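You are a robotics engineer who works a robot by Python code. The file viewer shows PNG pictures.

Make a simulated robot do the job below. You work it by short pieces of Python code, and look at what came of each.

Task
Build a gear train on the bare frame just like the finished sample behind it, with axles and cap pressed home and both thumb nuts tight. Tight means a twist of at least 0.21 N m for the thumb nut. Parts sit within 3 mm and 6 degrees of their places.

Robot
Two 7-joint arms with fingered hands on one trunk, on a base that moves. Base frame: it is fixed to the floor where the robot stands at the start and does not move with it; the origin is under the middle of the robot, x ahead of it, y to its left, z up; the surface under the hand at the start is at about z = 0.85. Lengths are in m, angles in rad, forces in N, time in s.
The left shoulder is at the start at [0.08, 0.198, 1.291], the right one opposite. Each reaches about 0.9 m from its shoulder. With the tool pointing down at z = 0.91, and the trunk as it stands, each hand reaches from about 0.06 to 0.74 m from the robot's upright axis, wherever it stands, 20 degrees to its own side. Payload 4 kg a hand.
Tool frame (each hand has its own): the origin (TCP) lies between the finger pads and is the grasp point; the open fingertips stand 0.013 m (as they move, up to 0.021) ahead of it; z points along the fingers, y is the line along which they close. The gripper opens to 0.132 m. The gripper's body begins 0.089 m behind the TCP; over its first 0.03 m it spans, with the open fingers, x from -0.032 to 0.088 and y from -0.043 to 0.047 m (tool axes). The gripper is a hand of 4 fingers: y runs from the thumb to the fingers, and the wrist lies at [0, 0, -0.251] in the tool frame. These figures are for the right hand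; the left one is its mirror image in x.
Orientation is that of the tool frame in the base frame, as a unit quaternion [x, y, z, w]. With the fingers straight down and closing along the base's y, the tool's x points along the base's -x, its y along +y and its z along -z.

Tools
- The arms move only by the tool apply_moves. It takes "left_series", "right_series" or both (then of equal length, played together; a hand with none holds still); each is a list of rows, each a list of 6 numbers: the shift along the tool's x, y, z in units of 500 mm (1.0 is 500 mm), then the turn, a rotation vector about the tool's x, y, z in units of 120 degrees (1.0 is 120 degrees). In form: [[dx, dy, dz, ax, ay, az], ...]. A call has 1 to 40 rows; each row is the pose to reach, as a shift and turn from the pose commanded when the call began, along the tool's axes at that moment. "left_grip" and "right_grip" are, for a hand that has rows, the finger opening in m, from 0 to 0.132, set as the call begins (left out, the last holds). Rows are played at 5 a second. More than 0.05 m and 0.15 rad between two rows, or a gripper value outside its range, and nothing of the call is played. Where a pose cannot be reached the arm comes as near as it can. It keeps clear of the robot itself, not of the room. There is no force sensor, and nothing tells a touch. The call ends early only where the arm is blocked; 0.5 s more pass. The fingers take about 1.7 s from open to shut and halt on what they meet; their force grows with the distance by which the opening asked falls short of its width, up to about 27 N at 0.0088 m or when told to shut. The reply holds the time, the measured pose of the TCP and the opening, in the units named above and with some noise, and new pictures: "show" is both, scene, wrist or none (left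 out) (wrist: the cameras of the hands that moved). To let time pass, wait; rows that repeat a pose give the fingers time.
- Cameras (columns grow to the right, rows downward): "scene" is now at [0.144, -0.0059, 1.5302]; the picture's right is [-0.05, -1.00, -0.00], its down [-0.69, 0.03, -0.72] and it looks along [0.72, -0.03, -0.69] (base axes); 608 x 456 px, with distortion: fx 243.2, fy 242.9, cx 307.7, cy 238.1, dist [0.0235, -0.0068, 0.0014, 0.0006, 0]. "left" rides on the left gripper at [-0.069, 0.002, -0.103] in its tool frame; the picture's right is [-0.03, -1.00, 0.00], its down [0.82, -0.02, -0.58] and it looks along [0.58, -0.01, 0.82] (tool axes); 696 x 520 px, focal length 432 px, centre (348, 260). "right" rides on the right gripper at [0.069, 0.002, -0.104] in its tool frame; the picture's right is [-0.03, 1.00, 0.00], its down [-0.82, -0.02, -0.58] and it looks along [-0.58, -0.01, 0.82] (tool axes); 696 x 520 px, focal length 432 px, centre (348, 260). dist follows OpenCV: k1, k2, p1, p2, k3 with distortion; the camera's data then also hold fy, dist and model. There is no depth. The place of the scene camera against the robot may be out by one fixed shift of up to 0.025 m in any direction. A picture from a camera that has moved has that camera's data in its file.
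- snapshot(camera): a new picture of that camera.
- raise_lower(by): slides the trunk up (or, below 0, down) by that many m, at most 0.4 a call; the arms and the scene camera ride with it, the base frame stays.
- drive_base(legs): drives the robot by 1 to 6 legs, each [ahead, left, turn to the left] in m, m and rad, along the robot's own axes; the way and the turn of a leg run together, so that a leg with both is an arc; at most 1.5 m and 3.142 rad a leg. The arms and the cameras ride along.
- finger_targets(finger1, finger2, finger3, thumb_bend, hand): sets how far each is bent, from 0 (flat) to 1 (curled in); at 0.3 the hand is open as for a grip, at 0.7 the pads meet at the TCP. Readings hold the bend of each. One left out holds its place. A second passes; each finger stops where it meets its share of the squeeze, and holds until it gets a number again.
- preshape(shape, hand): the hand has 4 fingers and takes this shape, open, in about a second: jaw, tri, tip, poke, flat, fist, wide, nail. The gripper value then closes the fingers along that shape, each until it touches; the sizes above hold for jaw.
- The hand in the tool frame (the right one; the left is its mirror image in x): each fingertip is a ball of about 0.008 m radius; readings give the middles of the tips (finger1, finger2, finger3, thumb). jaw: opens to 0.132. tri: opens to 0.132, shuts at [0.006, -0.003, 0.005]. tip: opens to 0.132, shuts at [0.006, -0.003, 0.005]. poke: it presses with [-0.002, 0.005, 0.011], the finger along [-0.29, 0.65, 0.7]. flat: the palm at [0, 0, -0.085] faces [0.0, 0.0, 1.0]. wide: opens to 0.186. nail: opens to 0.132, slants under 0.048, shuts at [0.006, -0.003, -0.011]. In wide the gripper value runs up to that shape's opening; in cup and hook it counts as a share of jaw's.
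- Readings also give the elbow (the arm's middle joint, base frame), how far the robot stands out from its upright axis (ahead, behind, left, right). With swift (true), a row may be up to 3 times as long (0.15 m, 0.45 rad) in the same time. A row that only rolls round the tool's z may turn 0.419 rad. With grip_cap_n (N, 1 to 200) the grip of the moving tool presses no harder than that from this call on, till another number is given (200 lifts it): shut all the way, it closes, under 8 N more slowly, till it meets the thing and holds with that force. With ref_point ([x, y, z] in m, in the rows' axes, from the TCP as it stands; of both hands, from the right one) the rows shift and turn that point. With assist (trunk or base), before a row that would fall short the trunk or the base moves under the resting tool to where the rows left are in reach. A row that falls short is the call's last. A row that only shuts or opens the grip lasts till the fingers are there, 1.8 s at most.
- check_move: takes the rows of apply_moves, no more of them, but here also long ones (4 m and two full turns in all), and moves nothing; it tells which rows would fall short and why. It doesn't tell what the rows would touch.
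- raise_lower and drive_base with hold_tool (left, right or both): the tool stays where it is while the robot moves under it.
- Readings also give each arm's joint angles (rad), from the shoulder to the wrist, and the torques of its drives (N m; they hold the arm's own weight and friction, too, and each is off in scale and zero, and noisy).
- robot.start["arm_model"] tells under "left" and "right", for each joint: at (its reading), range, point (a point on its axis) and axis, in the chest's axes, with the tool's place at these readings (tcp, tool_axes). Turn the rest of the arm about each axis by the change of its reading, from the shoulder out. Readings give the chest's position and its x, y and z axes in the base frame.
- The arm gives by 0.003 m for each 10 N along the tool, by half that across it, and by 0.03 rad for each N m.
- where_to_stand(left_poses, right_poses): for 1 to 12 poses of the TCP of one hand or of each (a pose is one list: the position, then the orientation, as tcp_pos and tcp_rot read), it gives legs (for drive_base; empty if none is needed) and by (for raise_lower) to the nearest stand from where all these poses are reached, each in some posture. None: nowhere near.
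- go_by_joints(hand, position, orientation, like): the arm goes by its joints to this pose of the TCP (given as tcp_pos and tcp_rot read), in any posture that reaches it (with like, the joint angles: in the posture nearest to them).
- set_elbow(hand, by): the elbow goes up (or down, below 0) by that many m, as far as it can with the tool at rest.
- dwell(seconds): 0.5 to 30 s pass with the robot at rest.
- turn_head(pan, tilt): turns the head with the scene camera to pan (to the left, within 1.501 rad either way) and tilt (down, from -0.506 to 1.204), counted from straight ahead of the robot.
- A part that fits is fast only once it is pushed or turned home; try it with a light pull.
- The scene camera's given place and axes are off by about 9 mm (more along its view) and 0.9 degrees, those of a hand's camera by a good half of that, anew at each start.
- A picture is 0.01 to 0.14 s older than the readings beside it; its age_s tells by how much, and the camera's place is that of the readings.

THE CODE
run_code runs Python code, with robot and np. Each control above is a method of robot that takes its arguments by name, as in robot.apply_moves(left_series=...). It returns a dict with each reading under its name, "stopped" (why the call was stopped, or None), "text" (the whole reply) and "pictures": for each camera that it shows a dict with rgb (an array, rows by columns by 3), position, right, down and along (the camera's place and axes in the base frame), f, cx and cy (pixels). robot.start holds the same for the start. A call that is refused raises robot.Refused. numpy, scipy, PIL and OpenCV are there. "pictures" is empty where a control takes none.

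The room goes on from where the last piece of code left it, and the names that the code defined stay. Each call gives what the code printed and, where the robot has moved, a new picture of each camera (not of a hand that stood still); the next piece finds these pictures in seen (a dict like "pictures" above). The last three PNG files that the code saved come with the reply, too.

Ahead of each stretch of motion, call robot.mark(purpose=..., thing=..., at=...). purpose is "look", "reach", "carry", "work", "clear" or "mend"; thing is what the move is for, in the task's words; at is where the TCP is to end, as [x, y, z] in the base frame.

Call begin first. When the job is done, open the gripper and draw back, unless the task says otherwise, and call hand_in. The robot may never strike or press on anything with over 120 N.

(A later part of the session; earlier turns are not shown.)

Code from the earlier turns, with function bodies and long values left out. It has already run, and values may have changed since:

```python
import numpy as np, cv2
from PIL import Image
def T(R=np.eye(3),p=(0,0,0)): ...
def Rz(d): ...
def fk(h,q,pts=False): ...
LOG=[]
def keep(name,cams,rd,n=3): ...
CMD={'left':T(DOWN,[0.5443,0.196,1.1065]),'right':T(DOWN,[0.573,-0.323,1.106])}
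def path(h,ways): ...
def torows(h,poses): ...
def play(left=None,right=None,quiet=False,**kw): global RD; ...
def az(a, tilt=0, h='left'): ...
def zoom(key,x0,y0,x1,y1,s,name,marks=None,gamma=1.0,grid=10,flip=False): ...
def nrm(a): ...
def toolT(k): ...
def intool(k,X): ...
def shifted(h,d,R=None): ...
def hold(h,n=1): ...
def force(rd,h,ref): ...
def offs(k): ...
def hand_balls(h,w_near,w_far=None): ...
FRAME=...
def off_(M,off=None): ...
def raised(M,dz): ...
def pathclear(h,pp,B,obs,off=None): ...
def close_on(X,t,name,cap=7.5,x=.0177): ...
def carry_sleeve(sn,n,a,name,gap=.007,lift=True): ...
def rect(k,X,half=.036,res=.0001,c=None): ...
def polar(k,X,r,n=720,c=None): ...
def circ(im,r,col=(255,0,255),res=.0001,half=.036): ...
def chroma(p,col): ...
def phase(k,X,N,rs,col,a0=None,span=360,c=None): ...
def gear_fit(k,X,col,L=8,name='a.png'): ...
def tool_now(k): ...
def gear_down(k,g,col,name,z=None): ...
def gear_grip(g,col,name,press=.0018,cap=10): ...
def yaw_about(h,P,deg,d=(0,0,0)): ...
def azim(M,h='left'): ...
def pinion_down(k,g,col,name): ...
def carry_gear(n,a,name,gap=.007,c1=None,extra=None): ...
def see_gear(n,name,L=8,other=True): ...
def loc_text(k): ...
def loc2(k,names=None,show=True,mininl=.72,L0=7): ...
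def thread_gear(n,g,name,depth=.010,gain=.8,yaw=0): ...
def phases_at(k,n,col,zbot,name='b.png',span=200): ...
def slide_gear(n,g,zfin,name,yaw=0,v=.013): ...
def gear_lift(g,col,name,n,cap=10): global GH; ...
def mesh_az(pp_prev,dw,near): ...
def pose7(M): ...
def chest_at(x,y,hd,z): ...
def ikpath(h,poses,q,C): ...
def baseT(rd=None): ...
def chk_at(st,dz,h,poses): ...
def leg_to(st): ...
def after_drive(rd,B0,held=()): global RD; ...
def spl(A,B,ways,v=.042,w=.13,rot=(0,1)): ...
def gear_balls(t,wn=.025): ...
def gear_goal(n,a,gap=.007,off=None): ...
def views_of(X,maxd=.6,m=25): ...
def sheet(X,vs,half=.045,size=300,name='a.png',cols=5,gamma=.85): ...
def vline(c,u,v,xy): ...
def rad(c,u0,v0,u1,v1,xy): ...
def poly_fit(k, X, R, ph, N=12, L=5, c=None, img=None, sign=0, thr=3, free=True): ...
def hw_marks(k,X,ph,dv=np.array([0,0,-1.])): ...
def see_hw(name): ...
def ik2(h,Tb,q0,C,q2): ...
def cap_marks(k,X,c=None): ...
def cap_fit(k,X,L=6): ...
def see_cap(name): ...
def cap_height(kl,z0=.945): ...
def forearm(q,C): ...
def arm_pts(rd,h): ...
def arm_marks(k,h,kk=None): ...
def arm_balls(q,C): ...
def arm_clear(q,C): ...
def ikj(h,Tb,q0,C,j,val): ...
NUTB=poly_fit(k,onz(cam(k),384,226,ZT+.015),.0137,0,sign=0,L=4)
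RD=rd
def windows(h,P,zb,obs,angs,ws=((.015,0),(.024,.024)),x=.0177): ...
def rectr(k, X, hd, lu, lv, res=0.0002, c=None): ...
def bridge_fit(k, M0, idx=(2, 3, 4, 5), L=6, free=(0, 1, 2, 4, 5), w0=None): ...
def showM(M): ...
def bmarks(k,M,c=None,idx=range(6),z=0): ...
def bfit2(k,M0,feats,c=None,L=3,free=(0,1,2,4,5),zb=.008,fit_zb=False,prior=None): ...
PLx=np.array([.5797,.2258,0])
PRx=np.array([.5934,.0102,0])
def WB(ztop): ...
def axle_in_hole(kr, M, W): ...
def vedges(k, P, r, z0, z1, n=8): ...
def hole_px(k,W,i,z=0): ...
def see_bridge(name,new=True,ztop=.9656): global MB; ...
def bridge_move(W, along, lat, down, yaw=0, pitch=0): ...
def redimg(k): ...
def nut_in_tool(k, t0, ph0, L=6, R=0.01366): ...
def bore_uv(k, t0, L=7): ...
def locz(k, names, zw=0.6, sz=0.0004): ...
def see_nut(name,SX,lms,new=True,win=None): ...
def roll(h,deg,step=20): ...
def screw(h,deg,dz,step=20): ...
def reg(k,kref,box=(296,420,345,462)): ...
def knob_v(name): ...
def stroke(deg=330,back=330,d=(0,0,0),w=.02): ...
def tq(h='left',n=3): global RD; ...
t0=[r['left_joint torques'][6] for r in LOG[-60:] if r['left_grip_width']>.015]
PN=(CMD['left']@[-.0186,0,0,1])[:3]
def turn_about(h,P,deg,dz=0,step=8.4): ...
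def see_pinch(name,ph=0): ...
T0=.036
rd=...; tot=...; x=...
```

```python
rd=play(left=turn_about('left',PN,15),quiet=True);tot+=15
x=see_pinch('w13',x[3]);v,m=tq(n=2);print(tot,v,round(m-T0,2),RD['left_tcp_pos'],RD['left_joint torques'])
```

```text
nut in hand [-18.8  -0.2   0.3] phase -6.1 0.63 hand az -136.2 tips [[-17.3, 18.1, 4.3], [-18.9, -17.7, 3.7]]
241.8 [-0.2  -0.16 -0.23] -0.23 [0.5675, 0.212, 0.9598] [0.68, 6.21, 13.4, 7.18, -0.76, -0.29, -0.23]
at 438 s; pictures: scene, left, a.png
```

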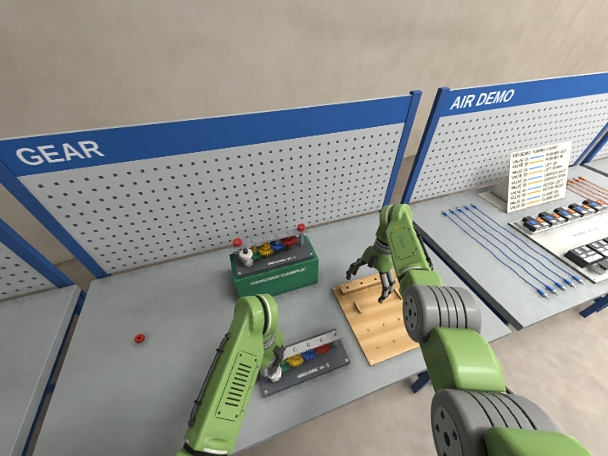

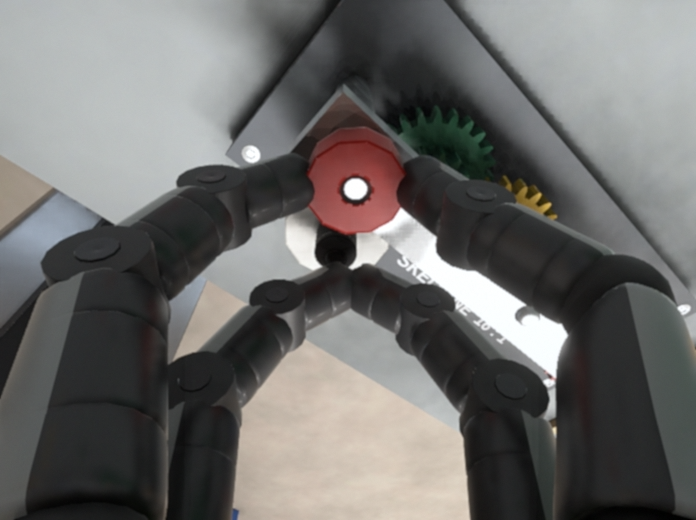

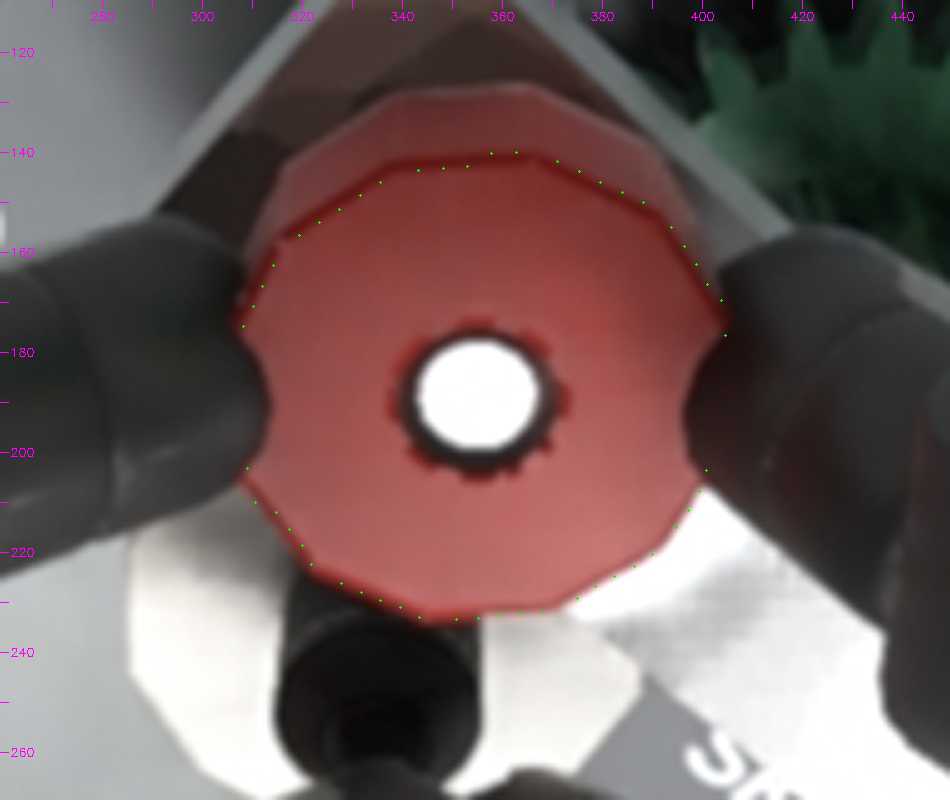

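```python
rd=play(left=turn_about('left',PN,20),quiet=True);tot+=20
x=see_pinch('w14',x[3]-2);v,m=tq(n=2);print(tot,v,round(m-T0,2),RD['left_tcp_pos'],RD['left_joint torques'],[v for k_,v in RD.items() if 'allow' in k_])
```

```text
nut in hand [-19.5  -0.1  -0.2] phase -8.4 0.77 hand az -156.6 tips [[-17.3, 18.1, 4.3], [-20.3, -18.6, 4.0]]
261.8 [-0.28 -0.18 -0.19] -0.25 [0.5618, 0.218, 0.9593] [0.18, 5.4, 12.73, 7.1, -0.74, -0.09, -0.19] []
at 440 s; pictures: scene, left, a.png
```

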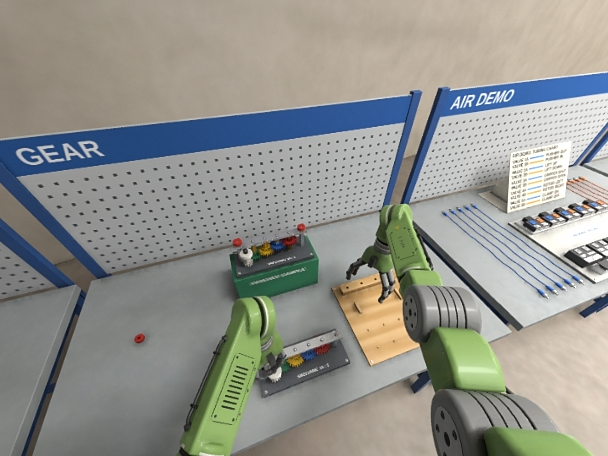

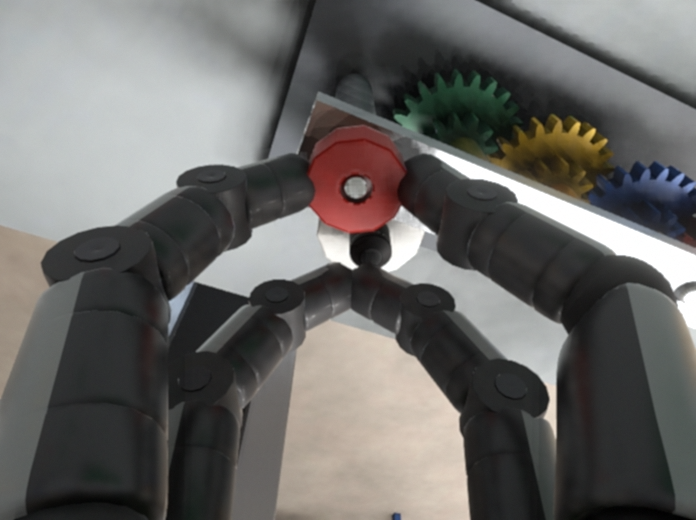

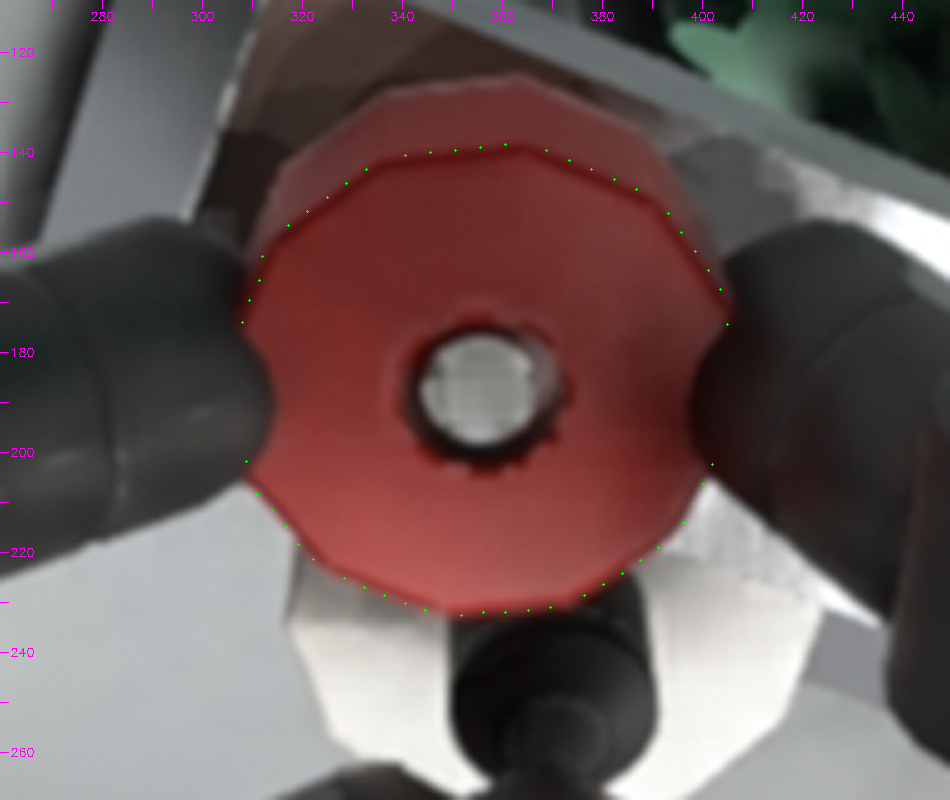

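```python
FREE=np.mean([r['left_joint torques'][4:] for r in LOG[-75:] if r['left_grip_width']>.015 and r['time']>375],0);print(FREE)
def twist(rds,px=-.0186,h='left'):
    q=np.array(rds[-1][h+'_joint angles']);M,P,A=fk(h,q,True);p=(M@[px,0,.005,1])[:3];dt=np.mean([r[h+'_joint torques'][4:] for r in rds],0)-FREE
    J=np.array([[np.cross(A[i],p-P[i])@M[:3,0],np.cross(A[i],p-P[i])@M[:3,1],A[i]@M[:3,2]] for i in(4,5,6)])
    return np.round(np.linalg.solve(J,dt),3)
def tq2(n=2,**kw):
    global RD
    rds=[RD]
    for i in range(n): RD=robot.dwell(seconds=.5);rds.append(RD)
    return twist(rds,**kw),[r['left_joint torques'][6] for r in rds]
print('so far (Fx,Fy,Mz):',[twist([r]).tolist() for r in LOG[-7:]],twist([RD]))
rd=play(left=turn_about('left',PN,25),quiet=True);tot+=25;print([v for k_,v in RD.items() if 'allow' in k_])
x=see_pinch('w15',x[3]-2);print(tot,tq2(),RD['left_tcp_pos'])
```

```text
[ 0.0329 -0.1914  0.0371]
so far (Fx,Fy,Mz): [[-0.375, 1.85, 0.012], [-1.536, -0.114, -0.015], [-2.767, 1.023, 0.096], [-1.068, 0.003, 0.037], [-3.395, 4.683, 0.284], [-2.537, 4.578, 0.322], [0.223, 6.499, 0.438]] [0.161 5.806 0.335]
[[1.222, -5.236]]
nut in hand [-20.4   0.2  -1.3] phase -12.1 0.75 hand az 178.9 tips [[-17.4, 17.8, 4.9], [-20.3, -18.6, 4.0]]
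286.8 (array([-2.893,  1.332,  0.399]), [-0.35, -0.32, -0.34]) [0.5597, 0.225, 0.9588]
at 442 s; pictures: scene, left, a.png
```

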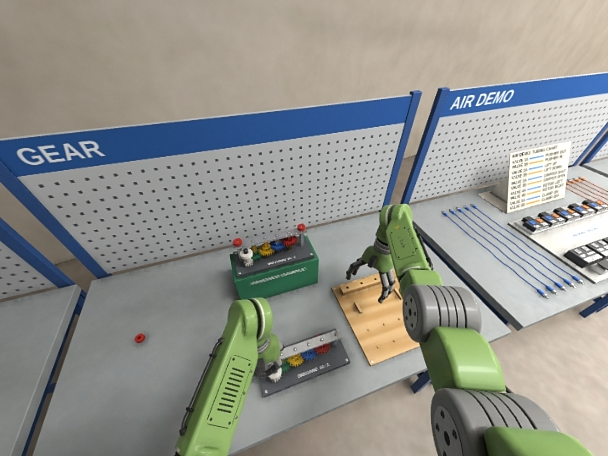

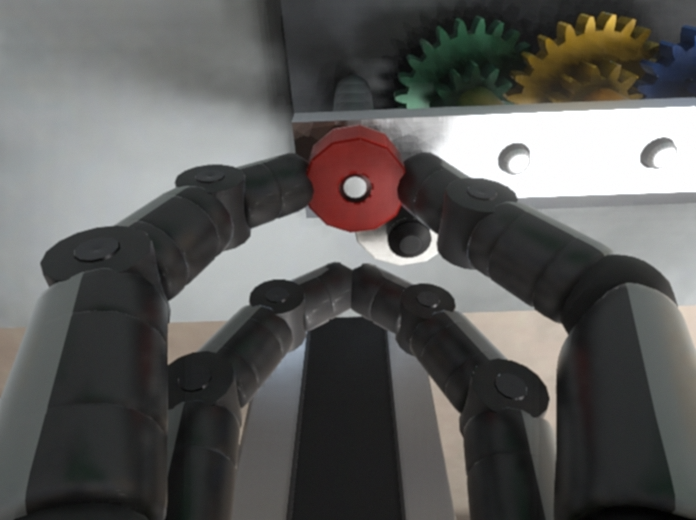

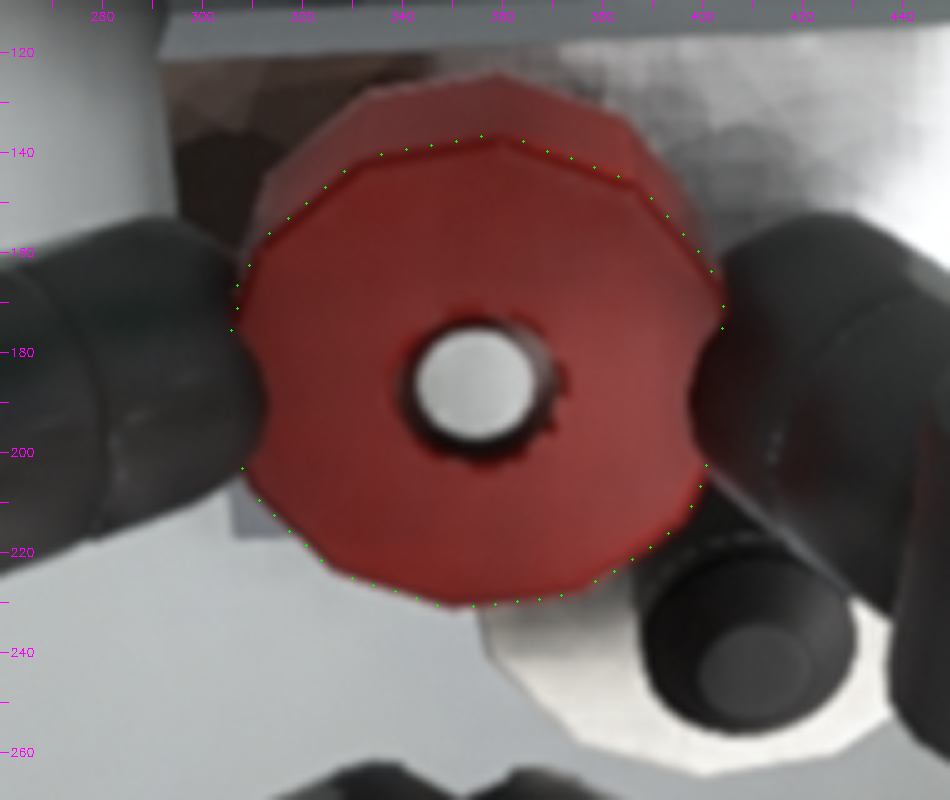

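```python
FRAME['nutL']=(PLx[0],PLx[1],.0137,.9585)
U=raised(CMD['left'],.024)
GN=off_(T(az(-59.1),np.r_[NUTB['X'][:2],.867+.0015]),np.array([-.001,-.002,-.001]));Hn=raised(GN,.03)
pp=spl(U,Hn,[[.61,.275,.99],[.70,.42,.98],[.775,.575,.94]],v=.04,w=.135)
print(len(pp),pathclear('left',pp,hand_balls('left',.038),FRAME),[round(azim(p,'left')) for p in pp])
r=robot.check_move(left_series=torows('left',[U]+pp+[GN]))['text'];print(r[:200])
if 'every row' in r:
    robot.mark(purpose='clear',thing='thumb nut',at=list(U[:3,3]))
    play(left=hold('left',1)+path('left',[(raised(CMD['left'],.008),dict(n=1)),(U,dict(n=1))]),left_grip=.038,quiet=True)
    robot.mark(purpose='reach',thing='thumb nut',at=list(GN[:3,3]))
    rd=play(left=pp,left_grip=.03)
    keep('x1',['left','right'],RD);k='x1_l'
    o=poly_fit(k,NUTB['X'],.01366,NUTB['ph'],L=9);print(o['X'],o['ph'],o['R'],o['inl'],intool(k,o['X']),offs(k),knob_v('x1'))
    zoom(k,270,120,430,300,5,'a.png',marks=[(o['E'],(0,255,0))])
    zoom('x1_r',255,425,345,490,12,'b.png')
```

```text
17 (0.003, 'nutL', 0) [-177, -170, -162, -154, -147, -139, -131, -124, -116, -108, -101, -93, -85, -78, -70, -63, -59]
every row is in reach
left fingertips at the last pose, as now bent (base frame): [[0.77, 0.621, 0.864], [0.801, 0.597, 0.864], [0.808, 0.602, 0.864], [0.8, 0.641, 0.865]]
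t=449.7 left pos [0.7955 0.617  0.9028] err mm [ 0.6 -1.1  3.3] rot err deg [ 0.    0.   -0.23] grip 0.0301 stop None
    q [0.67, 0.642, 0.298, 0.508, 2.609, 1.738, -0.438] tau [-0.46, 18.15, 13.13, 6.77, -0.15, -0.15, 0.01]
[0.7945 0.6158 0.867 ] -15.71037245668532 0.013593405296295005 0.9375 [0.0008 0.0016 0.035 ] [ 0.0006 -0.0009  0.0028] (array([457.6, 458.1, 458.8]), 458.17)
at 450 s; pictures: scene, left, a.png, b.png
```

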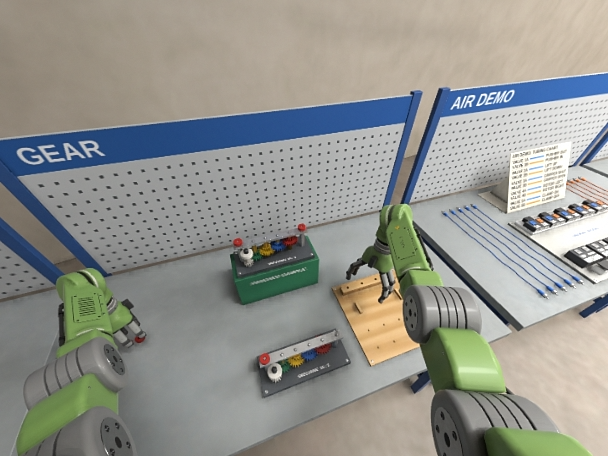

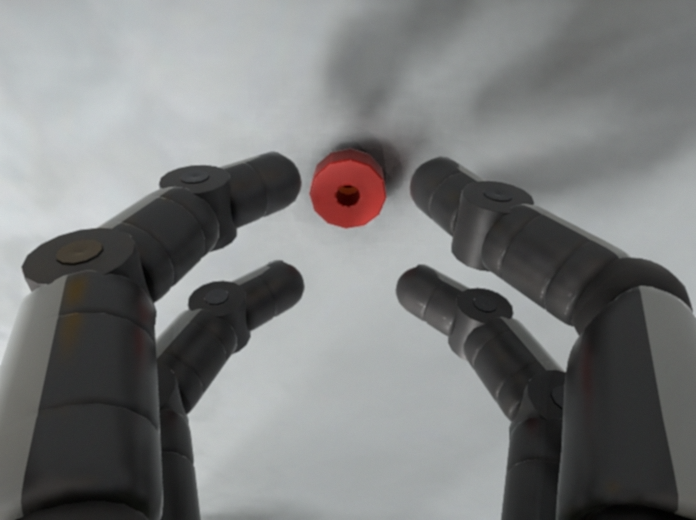

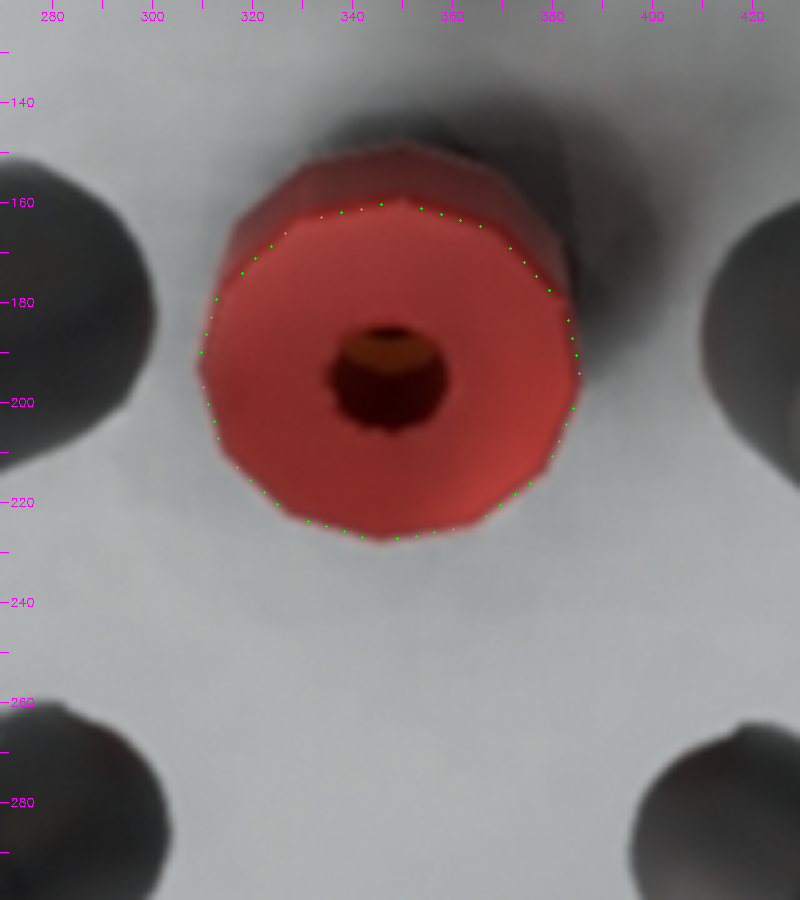

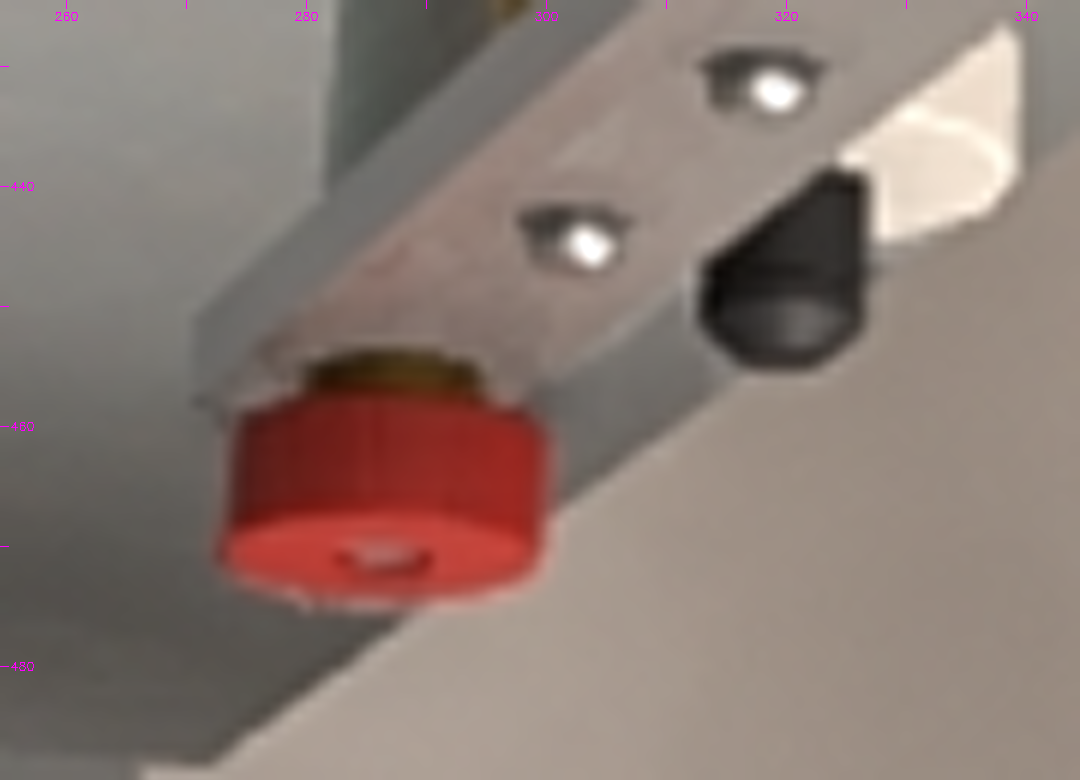

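```python
M=CMD['left'];d=M[:3,:3]@np.array([.0008,.0014,0])+[0,0,-.0335]
ref=RD;play(left=path('left',[(shifted('left',d*[1,1,.45]),dict(n=1)),(shifted('left',d),dict(n=3))]));print(force(RD,'left',ref))
keep('x2',['left'],RD);k='x2_l'
x,E,inl=nut_in_tool(k,np.array([0,0,.0015]),15,L=9);print(x,inl,toolT(k)[:3,3],offs(k));print(bore_uv(k,[0,0,.0018],L=9)[:2])
print('first nut, same fit',nut_in_tool('v2_l',np.array([0,0,.0015]),15,L=9)[0],bore_uv('v2_l',[0,0,.0018])[:2])
zoom(k,270,160,440,330,5,'a.png',marks=[(E,(0,255,0))])
```

```text
t=450.9 left pos [0.7947 0.6129 0.8656] err mm [ 0.6 -3.8 -0.4] rot err deg [-0.04  0.16 -0.23] grip 0.0301 stop None
    q [0.667, 0.761, 0.122, 0.428, 2.683, 1.562, -0.36] tau [0.37, 18.5, 12.73, 6.47, -0.13, -0.1, 0.08]
[ 1.7364 -0.2408 -1.1567]
[-0.0027  0.0003 -0.0011 15.541   0.7269 -2.1267] 0.87 [0.7946 0.613  0.8675] [ 0.0005 -0.0038  0.0007]
(array([-0.0009,  0.0002,  0.0018]), np.float64(0.0042895991719944125))
first nut, same fit [-0.0004  0.0004  0.0009 15.0419 -0.9627 -0.4782] (array([0.0002, 0.0003, 0.0018]), np.float64(0.004216916847619922))
at 451 s; pictures: scene, left, a.png
```

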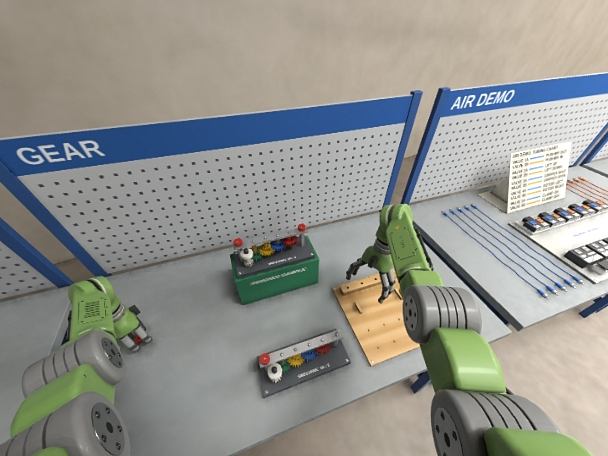

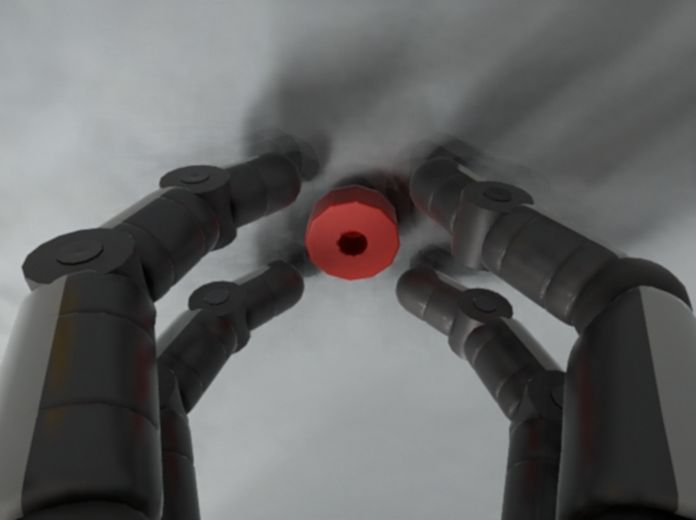

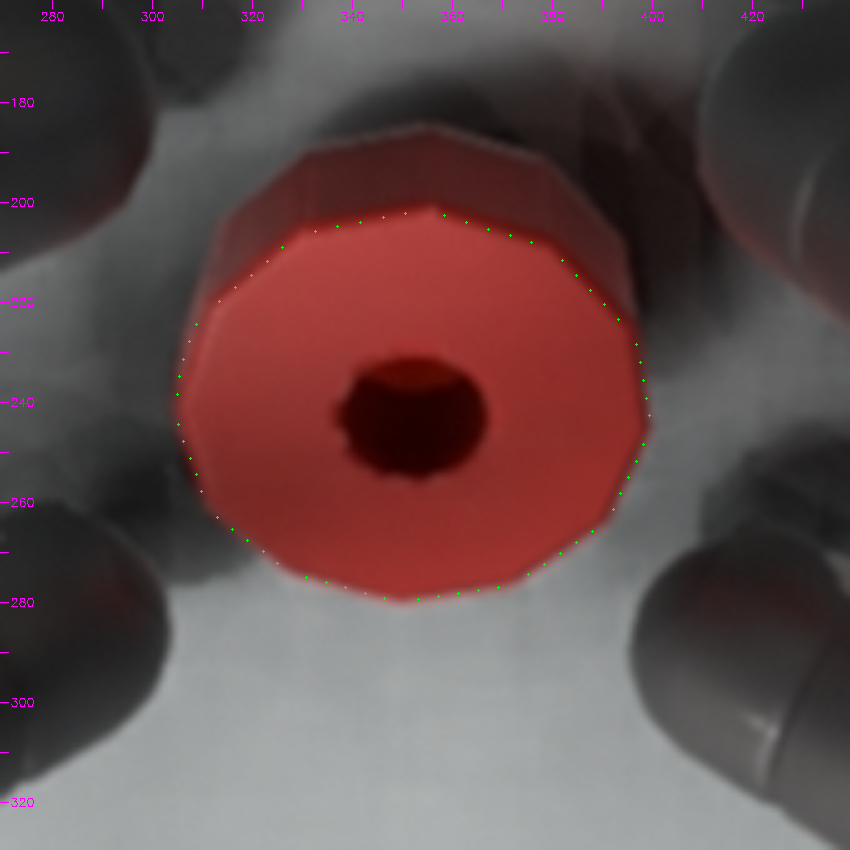

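```python
M=CMD['left'];d=M[:3,:3]@np.array([-.0018,0,0])+[0,0,.0008]
play(left=[shifted('left',d)],quiet=True)
rd=play(left=hold('left',4),left_grip=0.0,grip_cap_n=14);print(rd['left_fingertips'])
keep('x3',['left'],RD);X,r_,E,inl=bore_uv('x3_l',[0,.0006,.001]);print(X,r_,inl)
if nrm(X[:2])<.003 and inl>.6:
    robot.mark(purpose='carry',thing='thumb nut',at=[PRx[0],PRx[1],.966])
    rd=play(left=path('left',[(shifted('left',[0,0,.005]),dict(n=1)),(shifted('left',[0,0,.022]),dict(n=2))]));print(rd['left_fingertips'])
    keep('x4',['left'],RD);X,r_,E,inl=bore_uv('x4_l',X);print(X,r_,inl)
    ims=[zoom(k_,290,200,400,290,6,None,gamma=.7) for k_ in('x2_l','x3_l','x4_l','v4_l')]
    Image.fromarray(np.vstack([np.hstack(ims[:2]),np.hstack(ims[2:])])).save('a.png')
```

```text
t=453.8 left pos [0.7934 0.6163 0.8675] err mm [ 0.2 -2.   0.7] rot err deg [ 0.    0.   -0.23] grip 0.0001 stop None
    q [0.67, 0.754, 0.131, 0.433, 2.681, 1.569, -0.367] tau [0.12, 18.96, 12.31, 5.98, -0.06, -0.22, 0.07]
[[-0.0181, 0.0031, 0.0037], [0.0174, 0.0014, 0.0029], [0.0182, -0.0048, 0.0041], [-0.0203, -0.0036, 0.0045]]
[ 0.0002 -0.001   0.001 ] 0.004362195688793054 0.82
t=454.8 left pos [0.7945 0.6151 0.8879] err mm [ 1.3 -3.2 -0.9] rot err deg [ 0.    0.   -0.23] grip 0.0001 stop None
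    q [0.67, 0.67, 0.244, 0.49, 2.634, 1.684, -0.414] tau [-0.38, 18.6, 12.87, 6.06, -0.09, -0.16, 0.07]
[[-0.0179, 0.004, 0.0042], [0.0176, 0.0005, 0.0039], [0.0177, -0.0057, 0.0039], [-0.0202, -0.0025, 0.0043]]
[-0.     -0.0014  0.001 ] 0.004328700679792418 0.88
at 455 s; pictures: scene, left, a.png
```

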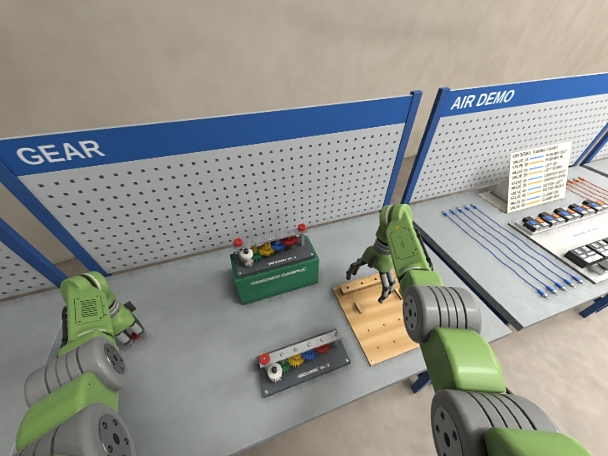

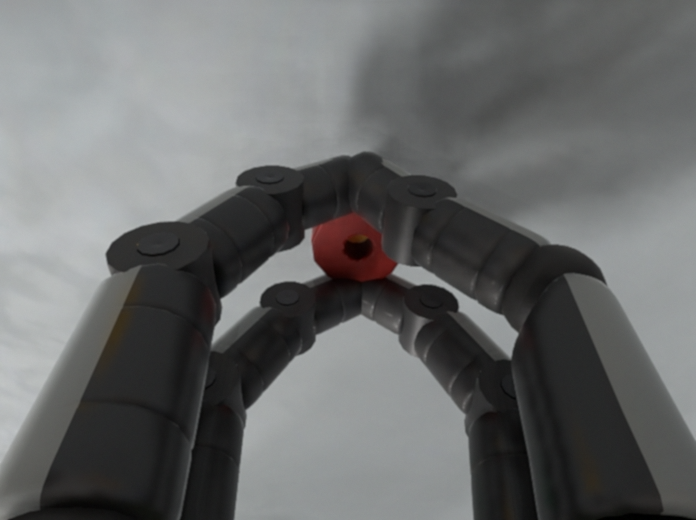

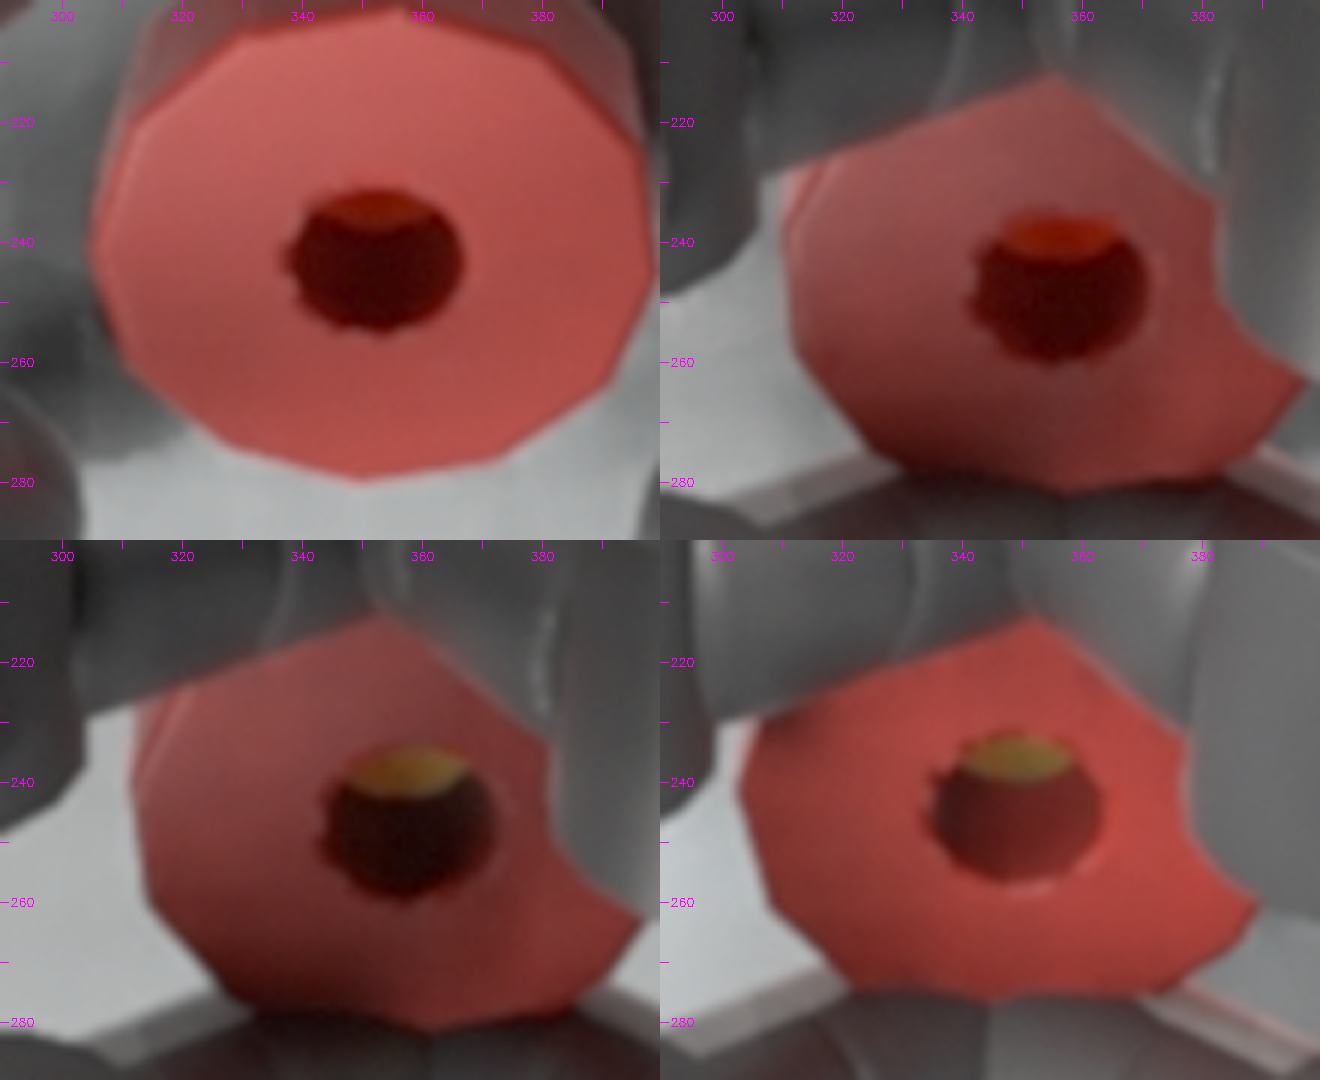

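```python
NT=np.array([-.0003,-.0014,.0008]);NB=NT+[.0007,0,.015];R=az(60.9)
G=off_(T(R,np.r_[PRx[:2],.9576+.005]-R@NB),np.array([-.0003,-.003,-.001]));A0=CMD['left']
pp=spl(A0,raised(G,.004),[A0[:3,3]+[-.012,-.03,.045],[.71,.40,.985],[.65,.20,.998],[.607,.05,.996]],v=.038,w=.125)+[G]
Bs=np.vstack([hand_balls('left',.0,0),[[0,0,.007,.014],[0,0,.011,.008]]])
print(len(pp),pathclear('left',pp[:-2],Bs,FRAME))
r=robot.check_move(left_series=torows('left',pp))['text'];print(r[:300])
r2=robot.check_move(left_series=torows('left',[G]+[raised(G,-.018)@T(Rz(a)) for a in range(0,331,30)]))['text'];print(r2[:400])
if 'every row' in r:
    rd=play(left=pp);print(rd['left_fingertips'],[v for k_,v in rd.items() if 'allow' in k_])
    top,bot=see_nut('x5',PRx,['T3','T4','Fbr','Ffr'])
```

```text
20 (0.0165, 'PRst', 17)
every row is in reach
left fingertips at the last pose, as now bent (base frame): [[0.588, -0.009, 0.974], [0.602, 0.025, 0.975], [0.597, 0.028, 0.974], [0.582, -0.008, 0.974]]
every row is in reach
left fingertips at the last pose, as now bent (base frame): [[0.598, -0.009, 0.956], [0.593, 0.027, 0.957], [0.587, 0.027, 0.956], [0.592, -0.011, 0.956]]
t=459.9 left pos [0.5938 0.0086 0.9791] err mm [-0.9 -3.6 -0.3] rot err deg [ 0.2   0.12 -0.39] grip 0.0001 stop None
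    q [-0.654, 0.335, 0.265, 1.337, 2.142, 2.519, 2.513] tau [0.16, 14.61, 11.79, 6.06, 0.04, -0.09, 0.02]
[[-0.0181, 0.0052, 0.0062], [0.0176, 0.0005, 0.0039], [0.0176, -0.0057, 0.0049], [-0.0184, -0.0016, 0.0038]] [[5.76, -0.524]]
(['Fbr', 'Ffr', 'X_b', 'X_c'], np.float64(0.21)) tool [0.5929 0.0085 0.9793] az 60.4 off [-0.0015 -0.0036 -0.0002]
bore in tool [-1.24 -0.51  0.8 ] 4.32 0.75 top-stud [-1.59 -2.49 20.87] bottom-stud [-1.44 -2.12  5.87]
at 460 s; pictures: scene, left, a.png
```

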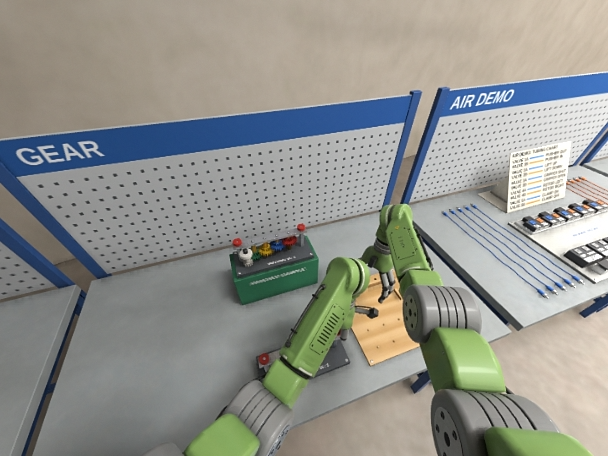

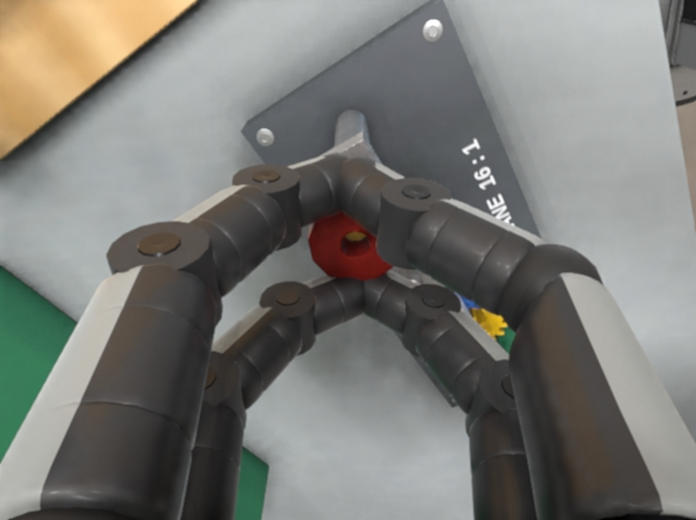

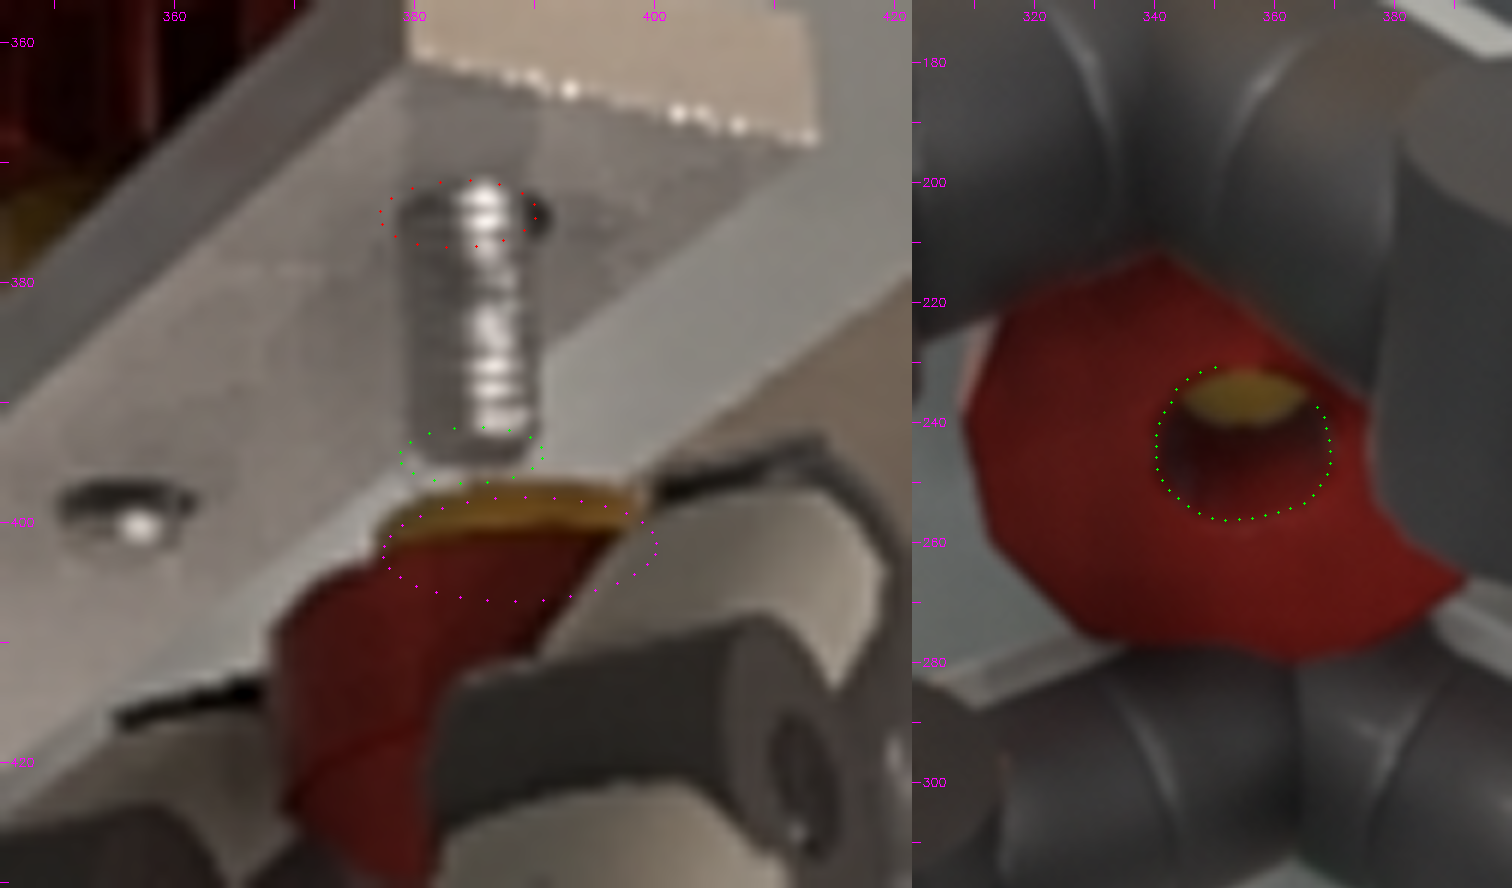

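```python
NT=np.array([-.0007,-.0005,.0017])
rd=play(left=[shifted('left',[.0012,.0017,-.0025])])
top,bot=see_nut('x6',PRx,['T3','T4','Fbr','Ffr'])
```

```text
t=460.4 left pos [0.5953 0.0109 0.9757] err mm [-0.6 -3.  -1.2] rot err deg [ 0.2   0.12 -0.39] grip 0.0001 stop None
    q [-0.649, 0.337, 0.257, 1.337, 2.154, 2.505, 2.52] tau [0.2, 15.07, 11.91, 6.65, 0.04, -0.27, 0.04]
(['Fbr', 'Ffr', 'X_b', 'X_c'], np.float64(0.21)) tool [0.5944 0.0101 0.9763] az 60.5 off [-0.0012 -0.0034 -0.0008]
bore in tool [-0.64 -0.5   1.7 ] 4.34 0.85 top-stud [ 0.24 -0.39 17.02] bottom-stud [ 0.38 -0.02  2.02]
at 460 s; pictures: scene, a.png
```

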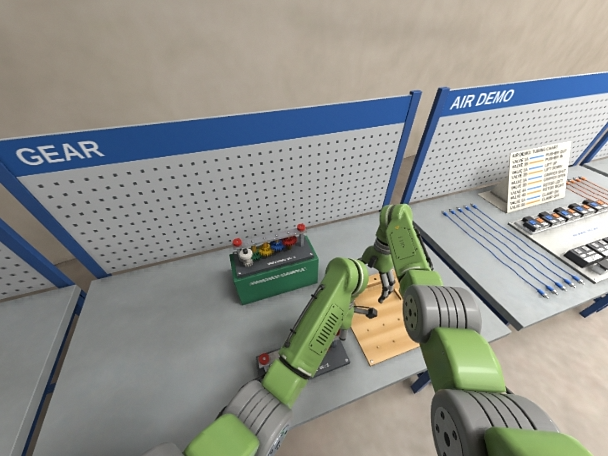

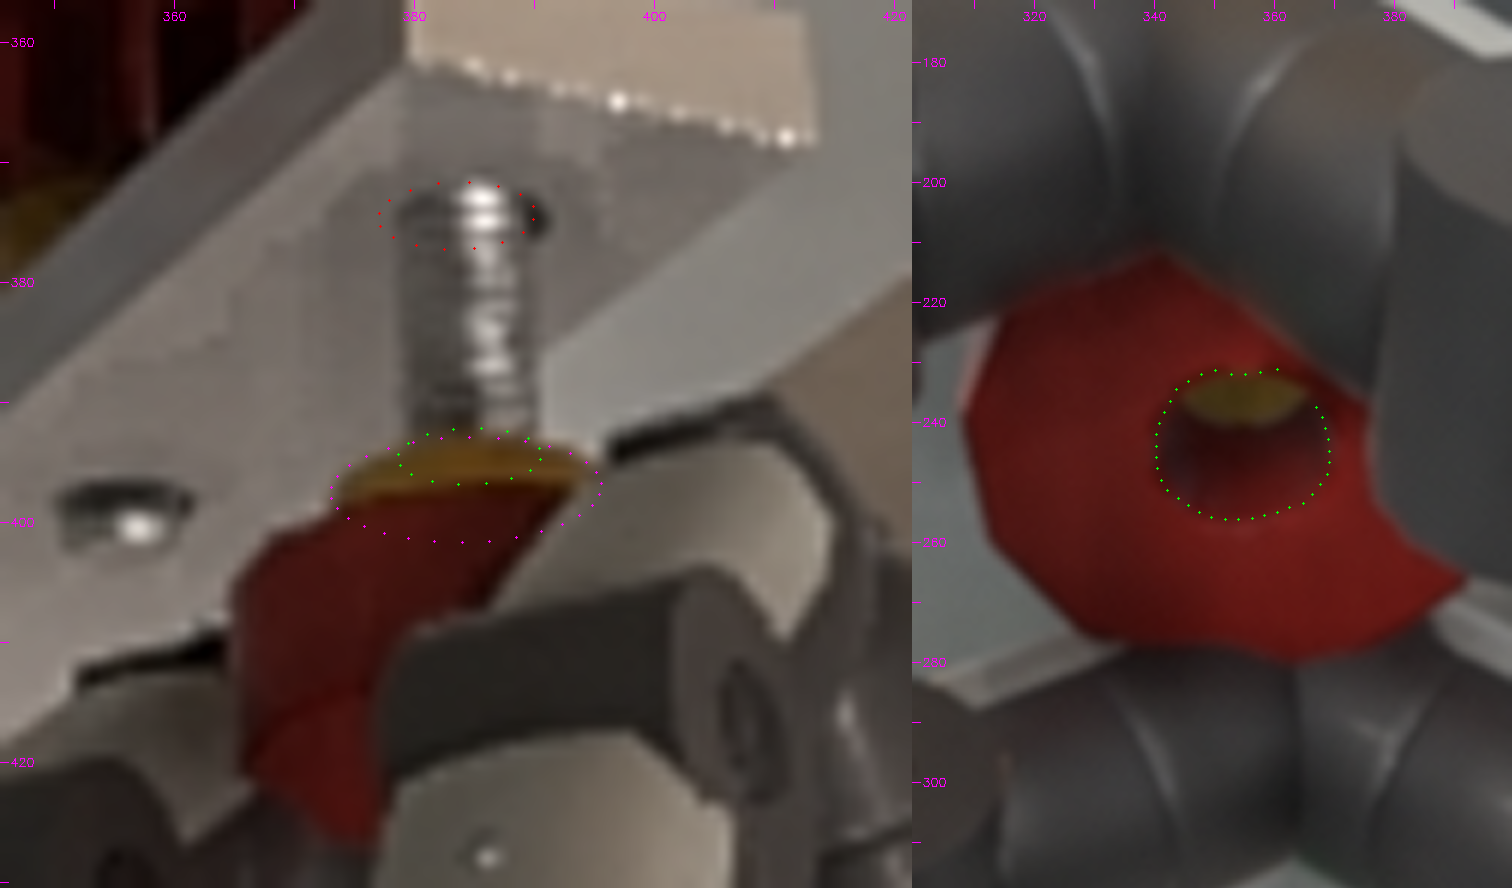

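```python
ref=RD;REF0=RD;rd=play(left=path('left',[(shifted('left',[-.0002,0,-.008]),dict(n=3))]));print(force(rd,'left',ref),rd['left_fingertips'])
top,bot=see_nut('x7',PRx,['T3','T4','Fbr','Ffr'])
```

```text
t=461.5 left pos [0.5942 0.01   0.967 ] err mm [-1.5 -3.9 -1.9] rot err deg [ 0.2   0.12 -0.39] grip 0.0001 stop None
    q [-0.651, 0.342, 0.232, 1.335, 2.185, 2.463, 2.553] tau [0.62, 15.23, 11.97, 6.55, 0.09, -0.24, 0.03]
[-0.3119 -0.4969 -0.1886] [[-0.0181, 0.0052, 0.0062], [0.0176, 0.0005, 0.0039], [0.0176, -0.0057, 0.0049], [-0.0184, -0.0016, 0.0038]]
(['Fbr', 'Ffr', 'X_c'], np.float64(0.42)) tool [0.5937 0.0102 0.9679] az 60.4 off [-0.0018 -0.0037 -0.0014]
bore in tool [-0.63 -0.49  1.7 ] 4.32 0.95 top-stud [-0.42 -0.3   8.58] bottom-stud [-0.27  0.1  -6.42]
at 461 s; pictures: scene, left, a.png
```

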